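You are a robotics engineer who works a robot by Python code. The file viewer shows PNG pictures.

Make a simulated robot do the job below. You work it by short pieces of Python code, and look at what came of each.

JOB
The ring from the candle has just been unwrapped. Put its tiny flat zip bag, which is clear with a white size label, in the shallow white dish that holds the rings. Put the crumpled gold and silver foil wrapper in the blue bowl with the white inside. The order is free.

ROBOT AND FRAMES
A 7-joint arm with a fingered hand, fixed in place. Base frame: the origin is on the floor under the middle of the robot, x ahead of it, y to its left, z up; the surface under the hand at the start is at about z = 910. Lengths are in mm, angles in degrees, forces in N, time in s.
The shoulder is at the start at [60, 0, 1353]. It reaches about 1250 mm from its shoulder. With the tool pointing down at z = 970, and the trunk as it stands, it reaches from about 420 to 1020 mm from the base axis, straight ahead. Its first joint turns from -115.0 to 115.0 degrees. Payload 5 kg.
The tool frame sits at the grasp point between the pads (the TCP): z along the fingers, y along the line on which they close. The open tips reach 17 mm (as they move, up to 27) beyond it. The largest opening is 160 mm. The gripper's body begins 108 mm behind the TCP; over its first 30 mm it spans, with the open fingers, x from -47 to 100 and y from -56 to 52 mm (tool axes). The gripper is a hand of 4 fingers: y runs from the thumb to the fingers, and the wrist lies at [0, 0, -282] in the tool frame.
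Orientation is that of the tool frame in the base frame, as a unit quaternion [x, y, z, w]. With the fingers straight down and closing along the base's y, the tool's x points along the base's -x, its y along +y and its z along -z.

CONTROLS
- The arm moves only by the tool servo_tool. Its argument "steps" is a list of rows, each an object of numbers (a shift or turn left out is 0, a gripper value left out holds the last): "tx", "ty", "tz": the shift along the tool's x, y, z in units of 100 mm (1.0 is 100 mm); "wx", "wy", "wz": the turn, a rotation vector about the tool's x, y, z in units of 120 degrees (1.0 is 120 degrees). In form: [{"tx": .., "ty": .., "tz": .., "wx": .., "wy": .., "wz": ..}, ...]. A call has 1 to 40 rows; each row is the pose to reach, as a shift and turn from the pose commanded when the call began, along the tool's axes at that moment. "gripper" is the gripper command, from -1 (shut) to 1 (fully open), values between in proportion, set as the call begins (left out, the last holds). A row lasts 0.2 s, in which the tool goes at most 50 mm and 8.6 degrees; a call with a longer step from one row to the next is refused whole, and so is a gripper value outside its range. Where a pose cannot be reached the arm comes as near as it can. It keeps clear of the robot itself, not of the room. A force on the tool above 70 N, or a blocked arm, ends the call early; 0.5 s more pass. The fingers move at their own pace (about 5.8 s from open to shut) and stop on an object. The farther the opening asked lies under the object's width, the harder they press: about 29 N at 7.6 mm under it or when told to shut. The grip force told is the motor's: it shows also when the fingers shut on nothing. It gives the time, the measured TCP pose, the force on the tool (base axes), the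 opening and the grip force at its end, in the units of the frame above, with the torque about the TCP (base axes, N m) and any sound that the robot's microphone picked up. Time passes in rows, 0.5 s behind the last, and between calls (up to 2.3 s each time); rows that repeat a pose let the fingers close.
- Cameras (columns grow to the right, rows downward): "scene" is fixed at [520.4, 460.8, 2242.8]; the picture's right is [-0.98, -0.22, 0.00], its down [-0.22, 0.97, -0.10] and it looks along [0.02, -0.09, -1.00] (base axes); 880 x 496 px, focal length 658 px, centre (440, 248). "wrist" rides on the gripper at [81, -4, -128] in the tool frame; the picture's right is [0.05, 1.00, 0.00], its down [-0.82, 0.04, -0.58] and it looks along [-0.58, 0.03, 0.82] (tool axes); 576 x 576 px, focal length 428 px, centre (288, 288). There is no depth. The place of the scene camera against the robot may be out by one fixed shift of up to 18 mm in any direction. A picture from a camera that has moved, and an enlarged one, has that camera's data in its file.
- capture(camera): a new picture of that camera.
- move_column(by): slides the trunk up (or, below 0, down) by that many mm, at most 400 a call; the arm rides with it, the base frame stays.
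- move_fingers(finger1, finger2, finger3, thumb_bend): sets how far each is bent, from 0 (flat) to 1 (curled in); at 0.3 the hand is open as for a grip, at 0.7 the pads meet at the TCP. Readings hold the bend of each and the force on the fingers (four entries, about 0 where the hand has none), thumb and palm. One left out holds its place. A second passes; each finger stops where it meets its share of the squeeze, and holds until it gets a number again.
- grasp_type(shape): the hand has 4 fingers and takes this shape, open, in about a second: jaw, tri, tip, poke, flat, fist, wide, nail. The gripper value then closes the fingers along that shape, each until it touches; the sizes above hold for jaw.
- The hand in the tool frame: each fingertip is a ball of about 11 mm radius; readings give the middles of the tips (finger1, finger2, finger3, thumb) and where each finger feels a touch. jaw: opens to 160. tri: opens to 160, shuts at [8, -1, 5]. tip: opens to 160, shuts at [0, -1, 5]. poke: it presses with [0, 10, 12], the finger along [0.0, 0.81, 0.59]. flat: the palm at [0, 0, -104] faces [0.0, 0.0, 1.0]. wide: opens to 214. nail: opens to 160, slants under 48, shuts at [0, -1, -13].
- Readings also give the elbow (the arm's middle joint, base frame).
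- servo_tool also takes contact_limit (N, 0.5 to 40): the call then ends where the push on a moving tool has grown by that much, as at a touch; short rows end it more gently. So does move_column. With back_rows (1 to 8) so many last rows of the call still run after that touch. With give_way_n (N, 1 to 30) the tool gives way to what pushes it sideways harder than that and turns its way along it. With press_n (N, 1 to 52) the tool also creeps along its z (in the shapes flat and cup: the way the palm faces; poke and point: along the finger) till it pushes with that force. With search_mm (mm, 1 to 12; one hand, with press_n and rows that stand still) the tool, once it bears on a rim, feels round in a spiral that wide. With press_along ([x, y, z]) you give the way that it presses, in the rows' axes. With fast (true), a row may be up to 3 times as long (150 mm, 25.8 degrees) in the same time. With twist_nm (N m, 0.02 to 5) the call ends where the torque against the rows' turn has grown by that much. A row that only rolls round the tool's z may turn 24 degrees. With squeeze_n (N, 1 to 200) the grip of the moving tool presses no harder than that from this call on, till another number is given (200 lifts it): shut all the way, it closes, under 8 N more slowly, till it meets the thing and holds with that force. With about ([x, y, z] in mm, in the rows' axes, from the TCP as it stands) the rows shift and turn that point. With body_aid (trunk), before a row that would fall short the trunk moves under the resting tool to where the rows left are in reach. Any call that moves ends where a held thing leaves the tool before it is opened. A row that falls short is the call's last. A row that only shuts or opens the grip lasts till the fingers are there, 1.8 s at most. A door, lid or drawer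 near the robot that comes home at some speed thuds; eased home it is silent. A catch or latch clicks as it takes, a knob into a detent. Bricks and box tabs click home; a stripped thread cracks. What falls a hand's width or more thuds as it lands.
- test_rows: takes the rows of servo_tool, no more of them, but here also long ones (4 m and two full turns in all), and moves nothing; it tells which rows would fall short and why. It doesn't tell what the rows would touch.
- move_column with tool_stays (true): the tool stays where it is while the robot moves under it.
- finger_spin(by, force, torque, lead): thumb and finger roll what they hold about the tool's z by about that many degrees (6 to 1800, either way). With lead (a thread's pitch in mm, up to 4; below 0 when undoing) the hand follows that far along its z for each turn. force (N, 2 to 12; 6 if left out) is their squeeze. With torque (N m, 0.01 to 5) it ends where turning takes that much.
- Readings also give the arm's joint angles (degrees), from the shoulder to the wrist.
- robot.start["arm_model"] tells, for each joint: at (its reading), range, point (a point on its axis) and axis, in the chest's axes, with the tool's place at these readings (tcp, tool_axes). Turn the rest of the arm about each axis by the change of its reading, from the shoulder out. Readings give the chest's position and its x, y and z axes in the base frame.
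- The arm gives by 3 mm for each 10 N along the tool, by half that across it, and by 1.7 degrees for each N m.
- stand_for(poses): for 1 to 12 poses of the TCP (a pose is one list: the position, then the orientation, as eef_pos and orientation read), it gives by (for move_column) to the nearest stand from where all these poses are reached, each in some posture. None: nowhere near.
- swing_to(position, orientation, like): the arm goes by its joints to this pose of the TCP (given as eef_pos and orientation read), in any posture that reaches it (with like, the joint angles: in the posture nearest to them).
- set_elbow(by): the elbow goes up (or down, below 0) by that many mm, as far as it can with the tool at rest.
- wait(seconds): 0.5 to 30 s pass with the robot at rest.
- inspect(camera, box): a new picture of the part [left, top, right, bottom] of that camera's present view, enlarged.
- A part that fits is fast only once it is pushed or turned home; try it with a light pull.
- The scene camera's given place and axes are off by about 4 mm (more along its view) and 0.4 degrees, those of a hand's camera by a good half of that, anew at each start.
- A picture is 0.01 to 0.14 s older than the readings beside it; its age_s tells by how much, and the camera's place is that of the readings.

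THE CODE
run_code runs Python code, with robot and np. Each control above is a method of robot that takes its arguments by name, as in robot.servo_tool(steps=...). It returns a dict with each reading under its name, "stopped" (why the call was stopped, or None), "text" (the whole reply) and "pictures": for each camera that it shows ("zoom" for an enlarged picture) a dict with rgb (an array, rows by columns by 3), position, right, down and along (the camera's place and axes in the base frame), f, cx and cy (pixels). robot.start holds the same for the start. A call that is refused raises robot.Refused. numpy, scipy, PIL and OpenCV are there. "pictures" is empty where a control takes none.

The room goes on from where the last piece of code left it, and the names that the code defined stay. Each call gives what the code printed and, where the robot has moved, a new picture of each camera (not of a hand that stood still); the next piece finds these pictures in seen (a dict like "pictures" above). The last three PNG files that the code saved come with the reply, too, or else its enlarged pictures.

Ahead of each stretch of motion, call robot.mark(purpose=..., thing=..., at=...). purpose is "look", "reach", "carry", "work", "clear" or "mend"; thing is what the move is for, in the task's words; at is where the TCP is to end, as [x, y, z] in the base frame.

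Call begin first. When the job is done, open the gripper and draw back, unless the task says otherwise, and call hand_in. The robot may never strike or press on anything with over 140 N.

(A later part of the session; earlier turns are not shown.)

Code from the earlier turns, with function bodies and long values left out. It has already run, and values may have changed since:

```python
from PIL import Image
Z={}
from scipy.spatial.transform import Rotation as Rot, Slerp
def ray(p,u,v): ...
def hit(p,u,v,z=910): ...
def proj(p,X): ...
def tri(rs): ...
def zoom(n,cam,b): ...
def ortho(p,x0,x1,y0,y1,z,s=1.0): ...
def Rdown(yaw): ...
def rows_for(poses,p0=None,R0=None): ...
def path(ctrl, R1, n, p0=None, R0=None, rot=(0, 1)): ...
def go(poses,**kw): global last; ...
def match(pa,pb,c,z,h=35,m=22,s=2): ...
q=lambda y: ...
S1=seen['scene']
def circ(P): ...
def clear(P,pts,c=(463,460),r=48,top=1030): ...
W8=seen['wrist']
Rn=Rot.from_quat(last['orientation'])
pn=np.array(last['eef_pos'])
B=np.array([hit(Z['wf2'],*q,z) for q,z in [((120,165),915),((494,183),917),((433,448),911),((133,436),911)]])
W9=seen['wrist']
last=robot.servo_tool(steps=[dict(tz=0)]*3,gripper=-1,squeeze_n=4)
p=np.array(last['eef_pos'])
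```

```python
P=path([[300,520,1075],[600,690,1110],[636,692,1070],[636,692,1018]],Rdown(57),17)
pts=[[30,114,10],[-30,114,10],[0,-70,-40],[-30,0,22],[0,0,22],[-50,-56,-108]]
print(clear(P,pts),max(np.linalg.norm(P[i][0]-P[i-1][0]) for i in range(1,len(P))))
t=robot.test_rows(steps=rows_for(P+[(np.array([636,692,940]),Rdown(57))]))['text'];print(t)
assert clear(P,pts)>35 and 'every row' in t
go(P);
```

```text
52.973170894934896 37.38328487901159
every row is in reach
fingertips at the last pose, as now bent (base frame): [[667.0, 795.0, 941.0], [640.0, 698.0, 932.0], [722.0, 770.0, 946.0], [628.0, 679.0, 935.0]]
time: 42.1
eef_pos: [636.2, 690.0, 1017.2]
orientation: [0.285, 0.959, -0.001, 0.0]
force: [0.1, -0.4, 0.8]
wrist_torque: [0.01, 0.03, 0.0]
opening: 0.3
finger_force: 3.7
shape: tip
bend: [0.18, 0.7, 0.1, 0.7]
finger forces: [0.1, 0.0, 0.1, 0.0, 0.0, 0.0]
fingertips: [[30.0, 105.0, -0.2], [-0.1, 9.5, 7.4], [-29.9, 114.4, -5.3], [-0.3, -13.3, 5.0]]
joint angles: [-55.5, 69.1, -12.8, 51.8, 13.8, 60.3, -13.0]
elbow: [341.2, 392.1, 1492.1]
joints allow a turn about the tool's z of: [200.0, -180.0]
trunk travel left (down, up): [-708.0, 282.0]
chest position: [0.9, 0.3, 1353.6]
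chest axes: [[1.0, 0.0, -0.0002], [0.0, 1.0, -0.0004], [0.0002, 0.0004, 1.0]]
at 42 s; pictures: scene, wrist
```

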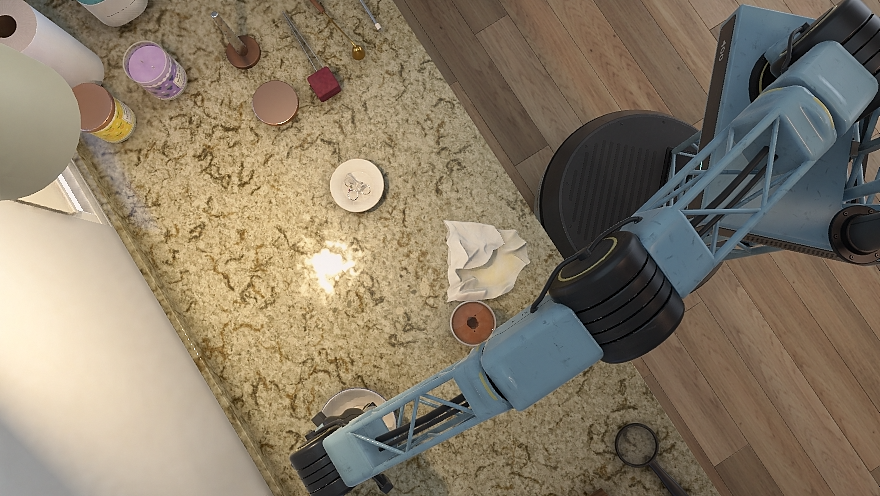

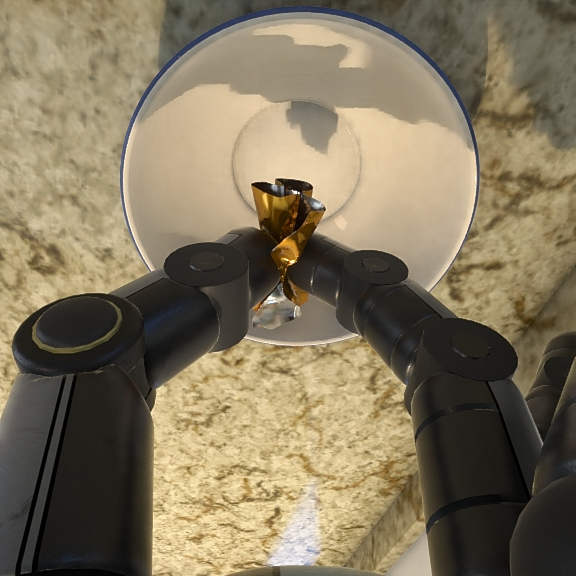

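```python
W10=seen['wrist'];Rn=Rot.from_quat(last['orientation']);pn=np.array(last['eef_pos'])
for z in (965,970,975,980,985):
    c,r=circ(np.array([hit(W10,*q,z) for q in [(120,175),(300,7),(481,178),(300,347),(150,270),(431,291),(174,56),(430,58)]]))
    print(z,c,round(r,1),Rn.inv().apply(np.r_[c,z]-pn),circ(np.array([hit(Z['bowl'],*q,z) for q in [(264,241),(429,72),(595,241),(429,410)]])))
for z in (912,916,920):
    print(z,circ(np.array([hit(W10,*q,z) for q in [(232,162),(298,99),(361,165)]])),circ(np.array([hit(Z['bowl'],*q,z) for q in [(372,219),(445,145),(518,219),(445,293)]])))
# finger joints in the tool frame (side caps at x~+12)
Wt=dict(position=Rn.inv().apply(W10['position']-pn),right=Rn.inv().apply(W10['right']),down=Rn.inv().apply(W10['down']),along=Rn.inv().apply(W10['along']),f=W10['f'],cx=288,cy=288)
for u,v in [(206,262),(78,326),(374,265),(470,345),(102,264),(485,279)]:
    o,d=ray(Wt,u,v);print(o+d*(13-o[0])/d[0])
```

```text
965 [645.44 690.94] 81.2 [-7.2   5.94 52.19] (array([625.64, 709.43]), np.float64(76.10537107808007))
970 [643.27 692.04] 78.9 [-4.78  5.66 47.19] (array([625.23, 708.46]), np.float64(75.80757263123049))
975 [641.09 693.15] 76.7 [-2.35  5.39 42.19] (array([624.81, 707.49]), np.float64(75.50977418437088))
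980 [638.91 694.25] 74.4 [ 0.07  5.11 37.19] (array([624.4 , 706.51]), np.float64(75.2119757375232))
985 [636.74 695.35] 72.2 [ 2.49  4.84 32.19] (array([623.99, 705.54]), np.float64(74.91417729066194))
912 (array([641.41, 692.38]), np.float64(35.88419097939501)) (array([625.05, 708.45]), np.float64(34.873342149597775))
916 (array([640.13, 693.03]), np.float64(35.269998579226296)) (array([624.73, 707.7 ]), np.float64(34.7685229666965))
920 (array([638.85, 693.69]), np.float64(34.65580617907186)) (array([624.42, 706.96]), np.float64(34.663703783808685))
[ 13.   -24.51 -22.15]
[ 13.   -49.5  -52.33]
[ 13.   25.3 -19.8]
[ 13.    42.55 -53.77]
[ 13.   -53.34 -25.56]
[ 13.    57.15 -24.9 ]
at 42 s; pictures: none, as the robot has not moved
```

```python
robot.mark(purpose='carry',thing='crumpled gold and silver foil wrapper',at=[640.5,695,941])
go(path([[640.5,694.5,995],[640.5,694.5,975],[640.5,694.5,941]],Rdown(57),10),contact_limit=3);
```

```text
time: 45.8
eef_pos: [641.0, 695.3, 941.3]
orientation: [0.282, 0.959, 0.001, -0.001]
force: [0.5, -0.5, -0.7]
wrist_torque: [0.0, -0.02, 0.01]
opening: 0.3
finger_force: 4.2
shape: tip
bend: [0.18, 0.7, 0.1, 0.7]
finger forces: [0.0, 0.0, 0.0, 0.1, 0.0, 0.1]
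fingertips: [[30.0, 105.0, -0.2], [-0.1, 9.5, 7.4], [-29.9, 114.4, -5.3], [-0.3, -13.3, 5.0]]
joint angles: [-54.7, 75.9, -11.7, 47.3, 13.6, 57.8, -12.7]
elbow: [353.7, 398.0, 1433.8]
joints allow a turn about the tool's z of: [200.0, -180.0]
trunk travel left (down, up): [-708.0, 282.0]
chest position: [0.8, 0.2, 1353.5]
chest axes: [[1.0, 0.0, -0.0001], [0.0, 1.0, -0.0003], [0.0001, 0.0003, 1.0]]
at 46 s; pictures: scene, wrist
```

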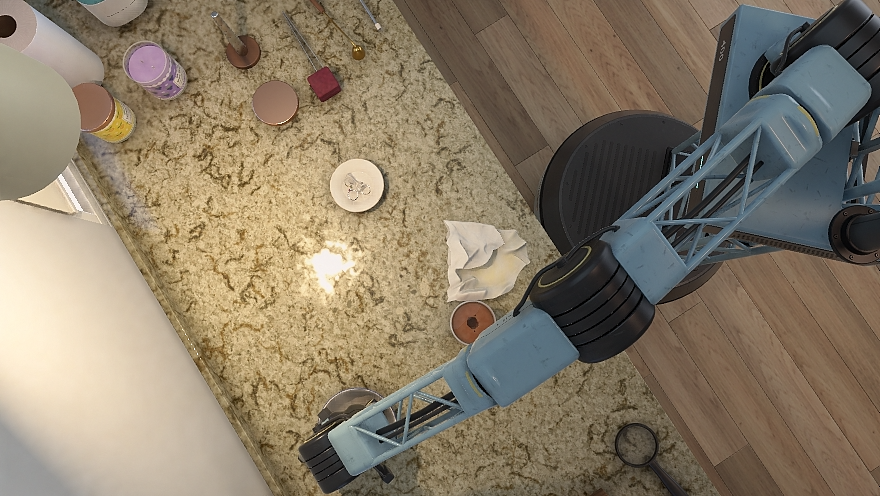

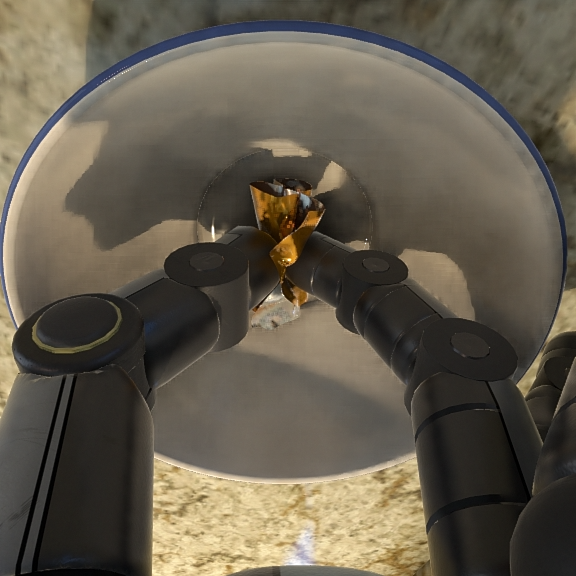

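```python
robot.mark(purpose='clear',thing='crumpled gold and silver foil wrapper',at=[641,695,941])
last=robot.servo_tool(steps=[dict(tz=0)],gripper=-1+2*38/160);print(last['text'])
```

```text
time: 47.1
eef_pos: [640.9, 695.3, 941.3]
orientation: [0.282, 0.959, 0.001, -0.001]
force: [-0.2, 0.8, -1.2]
mean force: [-0.22, 0.0, 0.07]
wrist_torque: [0.0, -0.02, 0.01]
opening: 37.8
finger_force: 0.0
shape: tip
bend: [0.02, 0.6, 0.06, 0.61]
finger forces: [0.0, 0.0, 0.1, 0.1, 0.1, 0.1]
fingertips: [[30.7, 123.7, -14.6], [0.1, 30.0, 5.8], [-29.7, 119.1, -8.4], [-0.2, -32.1, 3.8]]
joint angles: [-54.7, 75.9, -11.7, 47.3, 13.6, 57.8, -12.8]
elbow: [353.7, 398.0, 1433.8]
joints allow a turn about the tool's z of: [200.0, -180.0]
trunk travel left (down, up): [-708.0, 282.0]
chest position: [0.7, 0.4, 1353.5]
chest axes: [[1.0, 0.0, -0.0001], [0.0, 1.0, -0.0004], [0.0001, 0.0004, 1.0]]
at 47 s; pictures: scene, wrist
```

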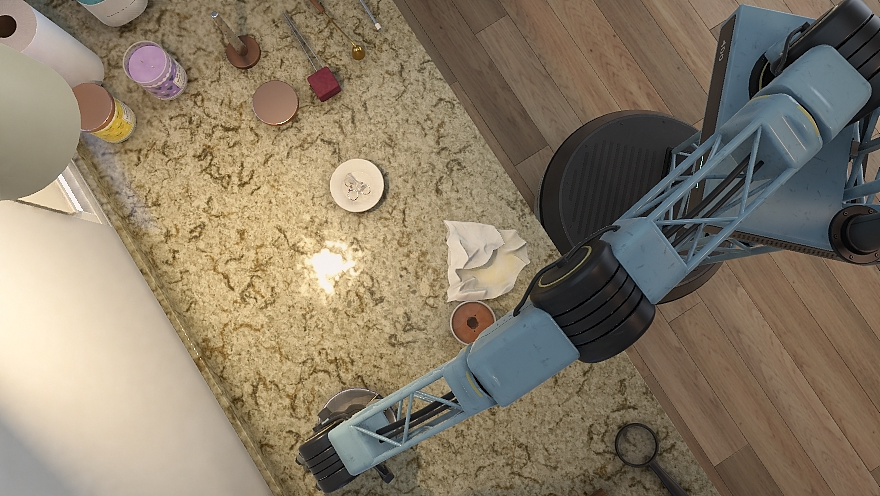

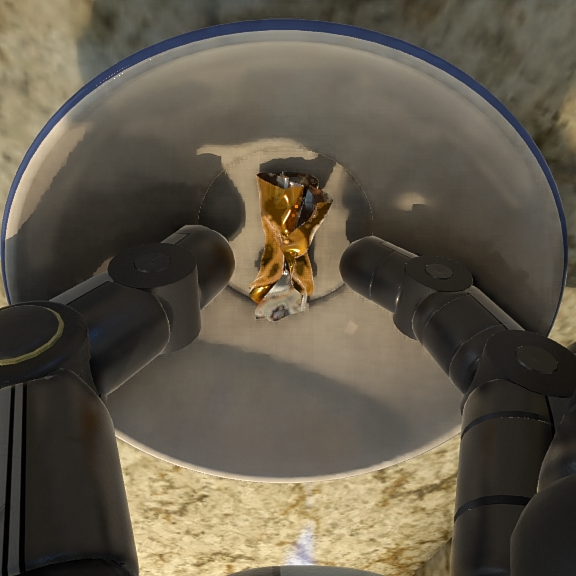

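```python
robot.mark(purpose='clear',thing='crumpled gold and silver foil wrapper',at=[600,590,1170])
p=np.array(last['eef_pos'])
go([(p+[0,0,d],Rdown(57.2)) for d in (6,18,34,52,68,80)]);
go(path([[641,695,1100],[600,590,1170]],Rdown(57.2),15),gripper=1);
zoom('fin_bowl','scene',[300,370,420,490]);zoom('fin_dish','scene',[322,150,392,220]);
Sx=robot.capture(camera='scene')['pictures']['scene']
Image.fromarray(np.vstack([S1['rgb'],Sx['rgb']])).save('cmp.png')
```

```text
time: 48.9
eef_pos: [639.1, 695.5, 1021.7]
orientation: [0.282, 0.959, 0.001, -0.001]
force: [-0.1, 0.1, -0.6]
wrist_torque: [-0.02, -0.01, -0.01]
opening: 37.8
finger_force: 0.0
shape: tip
bend: [0.02, 0.6, 0.02, 0.61]
finger forces: [0.1, 0.0, 0.0, 0.0, 0.0, 0.1]
fingertips: [[30.7, 123.7, -14.6], [0.1, 30.0, 5.8], [-30.0, 124.0, -14.9], [-0.2, -32.1, 3.8]]
joint angles: [-55.6, 69.5, -13.4, 50.4, 14.5, 61.3, -13.4]
elbow: [340.6, 393.3, 1489.0]
joints allow a turn about the tool's z of: [200.0, -180.0]
trunk travel left (down, up): [-708.0, 282.0]
chest position: [0.8, 0.6, 1353.8]
chest axes: [[1.0, 0.0, -0.0002], [0.0, 1.0, -0.0006], [0.0002, 0.0006, 1.0]]
time: 52.4
eef_pos: [600.1, 590.7, 1170.5]
orientation: [0.283, 0.959, -0.002, 0.001]
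force: [-0.3, -0.4, 0.8]
wrist_torque: [0.0, 0.0, -0.01]
opening: 160.0
finger_force: 0.1
shape: tip
bend: [0.02, 0.3, 0.02, 0.29]
finger forces: [0.0, 0.1, 0.0, 0.0, 0.0, 0.1]
fingertips: [[30.7, 123.7, -14.6], [-0.6, 91.6, 5.4], [-30.0, 124.0, -14.9], [-0.2, -92.9, 4.5]]
joint angles: [-56.4, 47.0, -14.8, 76.8, 12.5, 57.7, -17.7]
elbow: [288.8, 321.3, 1661.2]
joints allow a turn about the tool's z of: [220.0, -190.0]
trunk travel left (down, up): [-708.0, 282.0]
chest position: [-0.4, 2.0, 1354.1]
chest axes: [[1.0, 0.0, -0.0002], [0.0, 1.0, -0.0004], [0.0002, 0.0004, 1.0]]
at 52 s; pictures: scene, wrist, fin_bowl.png, fin_dish.png, cmp.png
```

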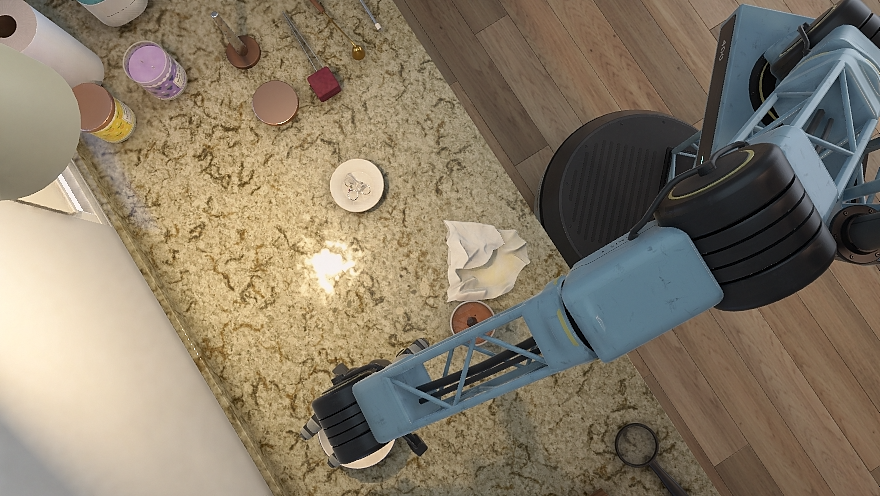

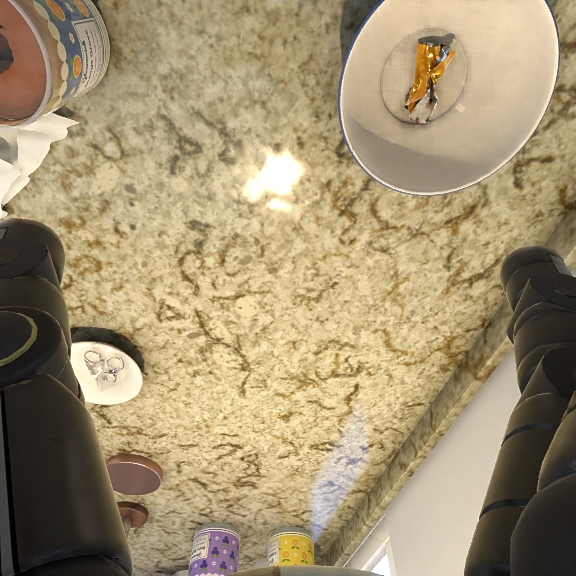

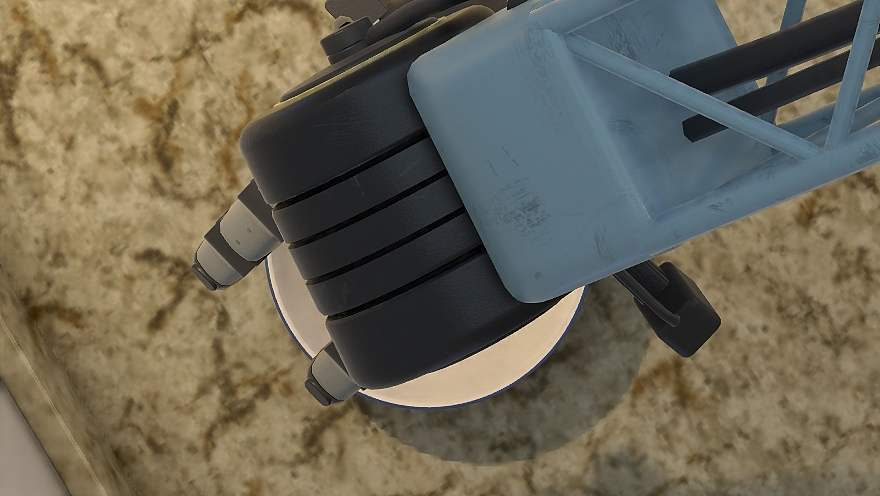

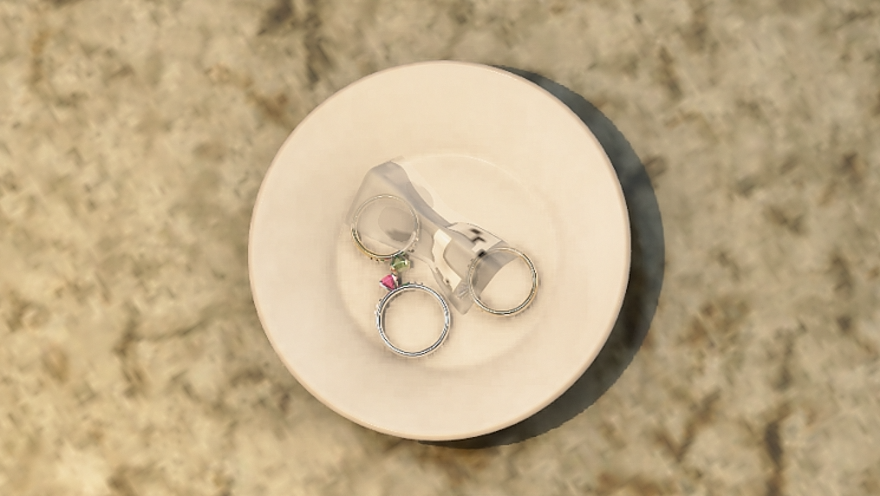

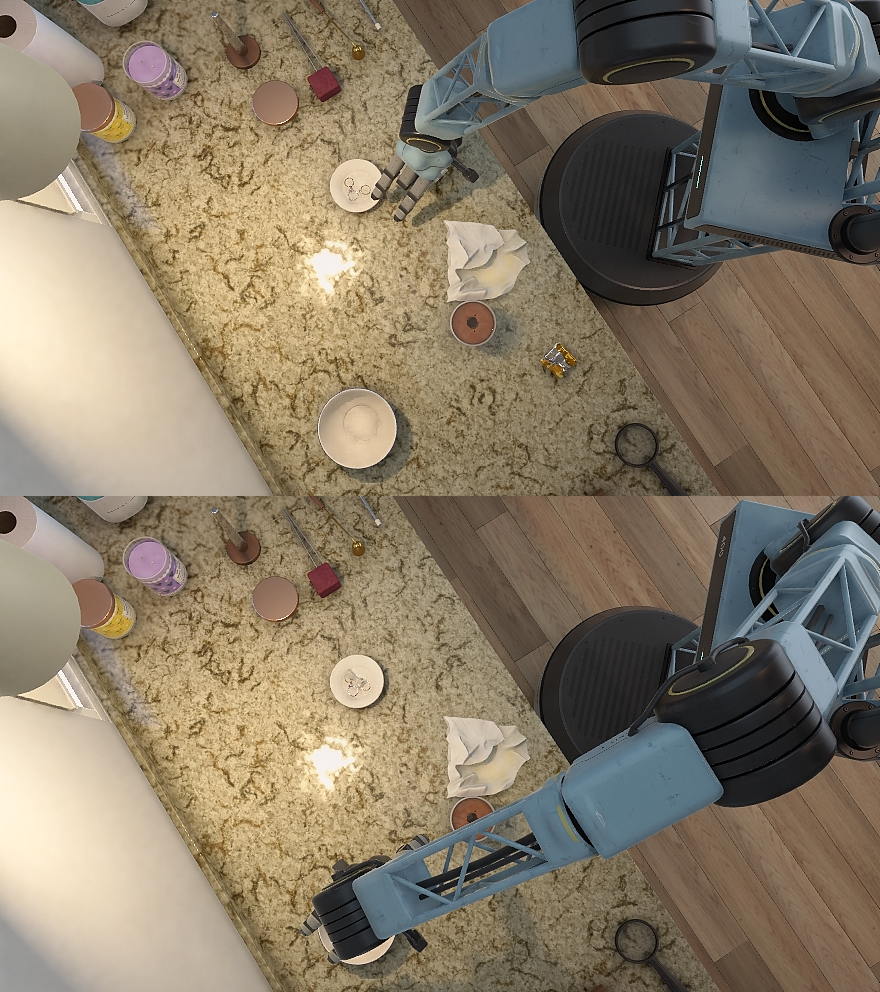

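Request:
hand_in()

```text
Handed in.
```

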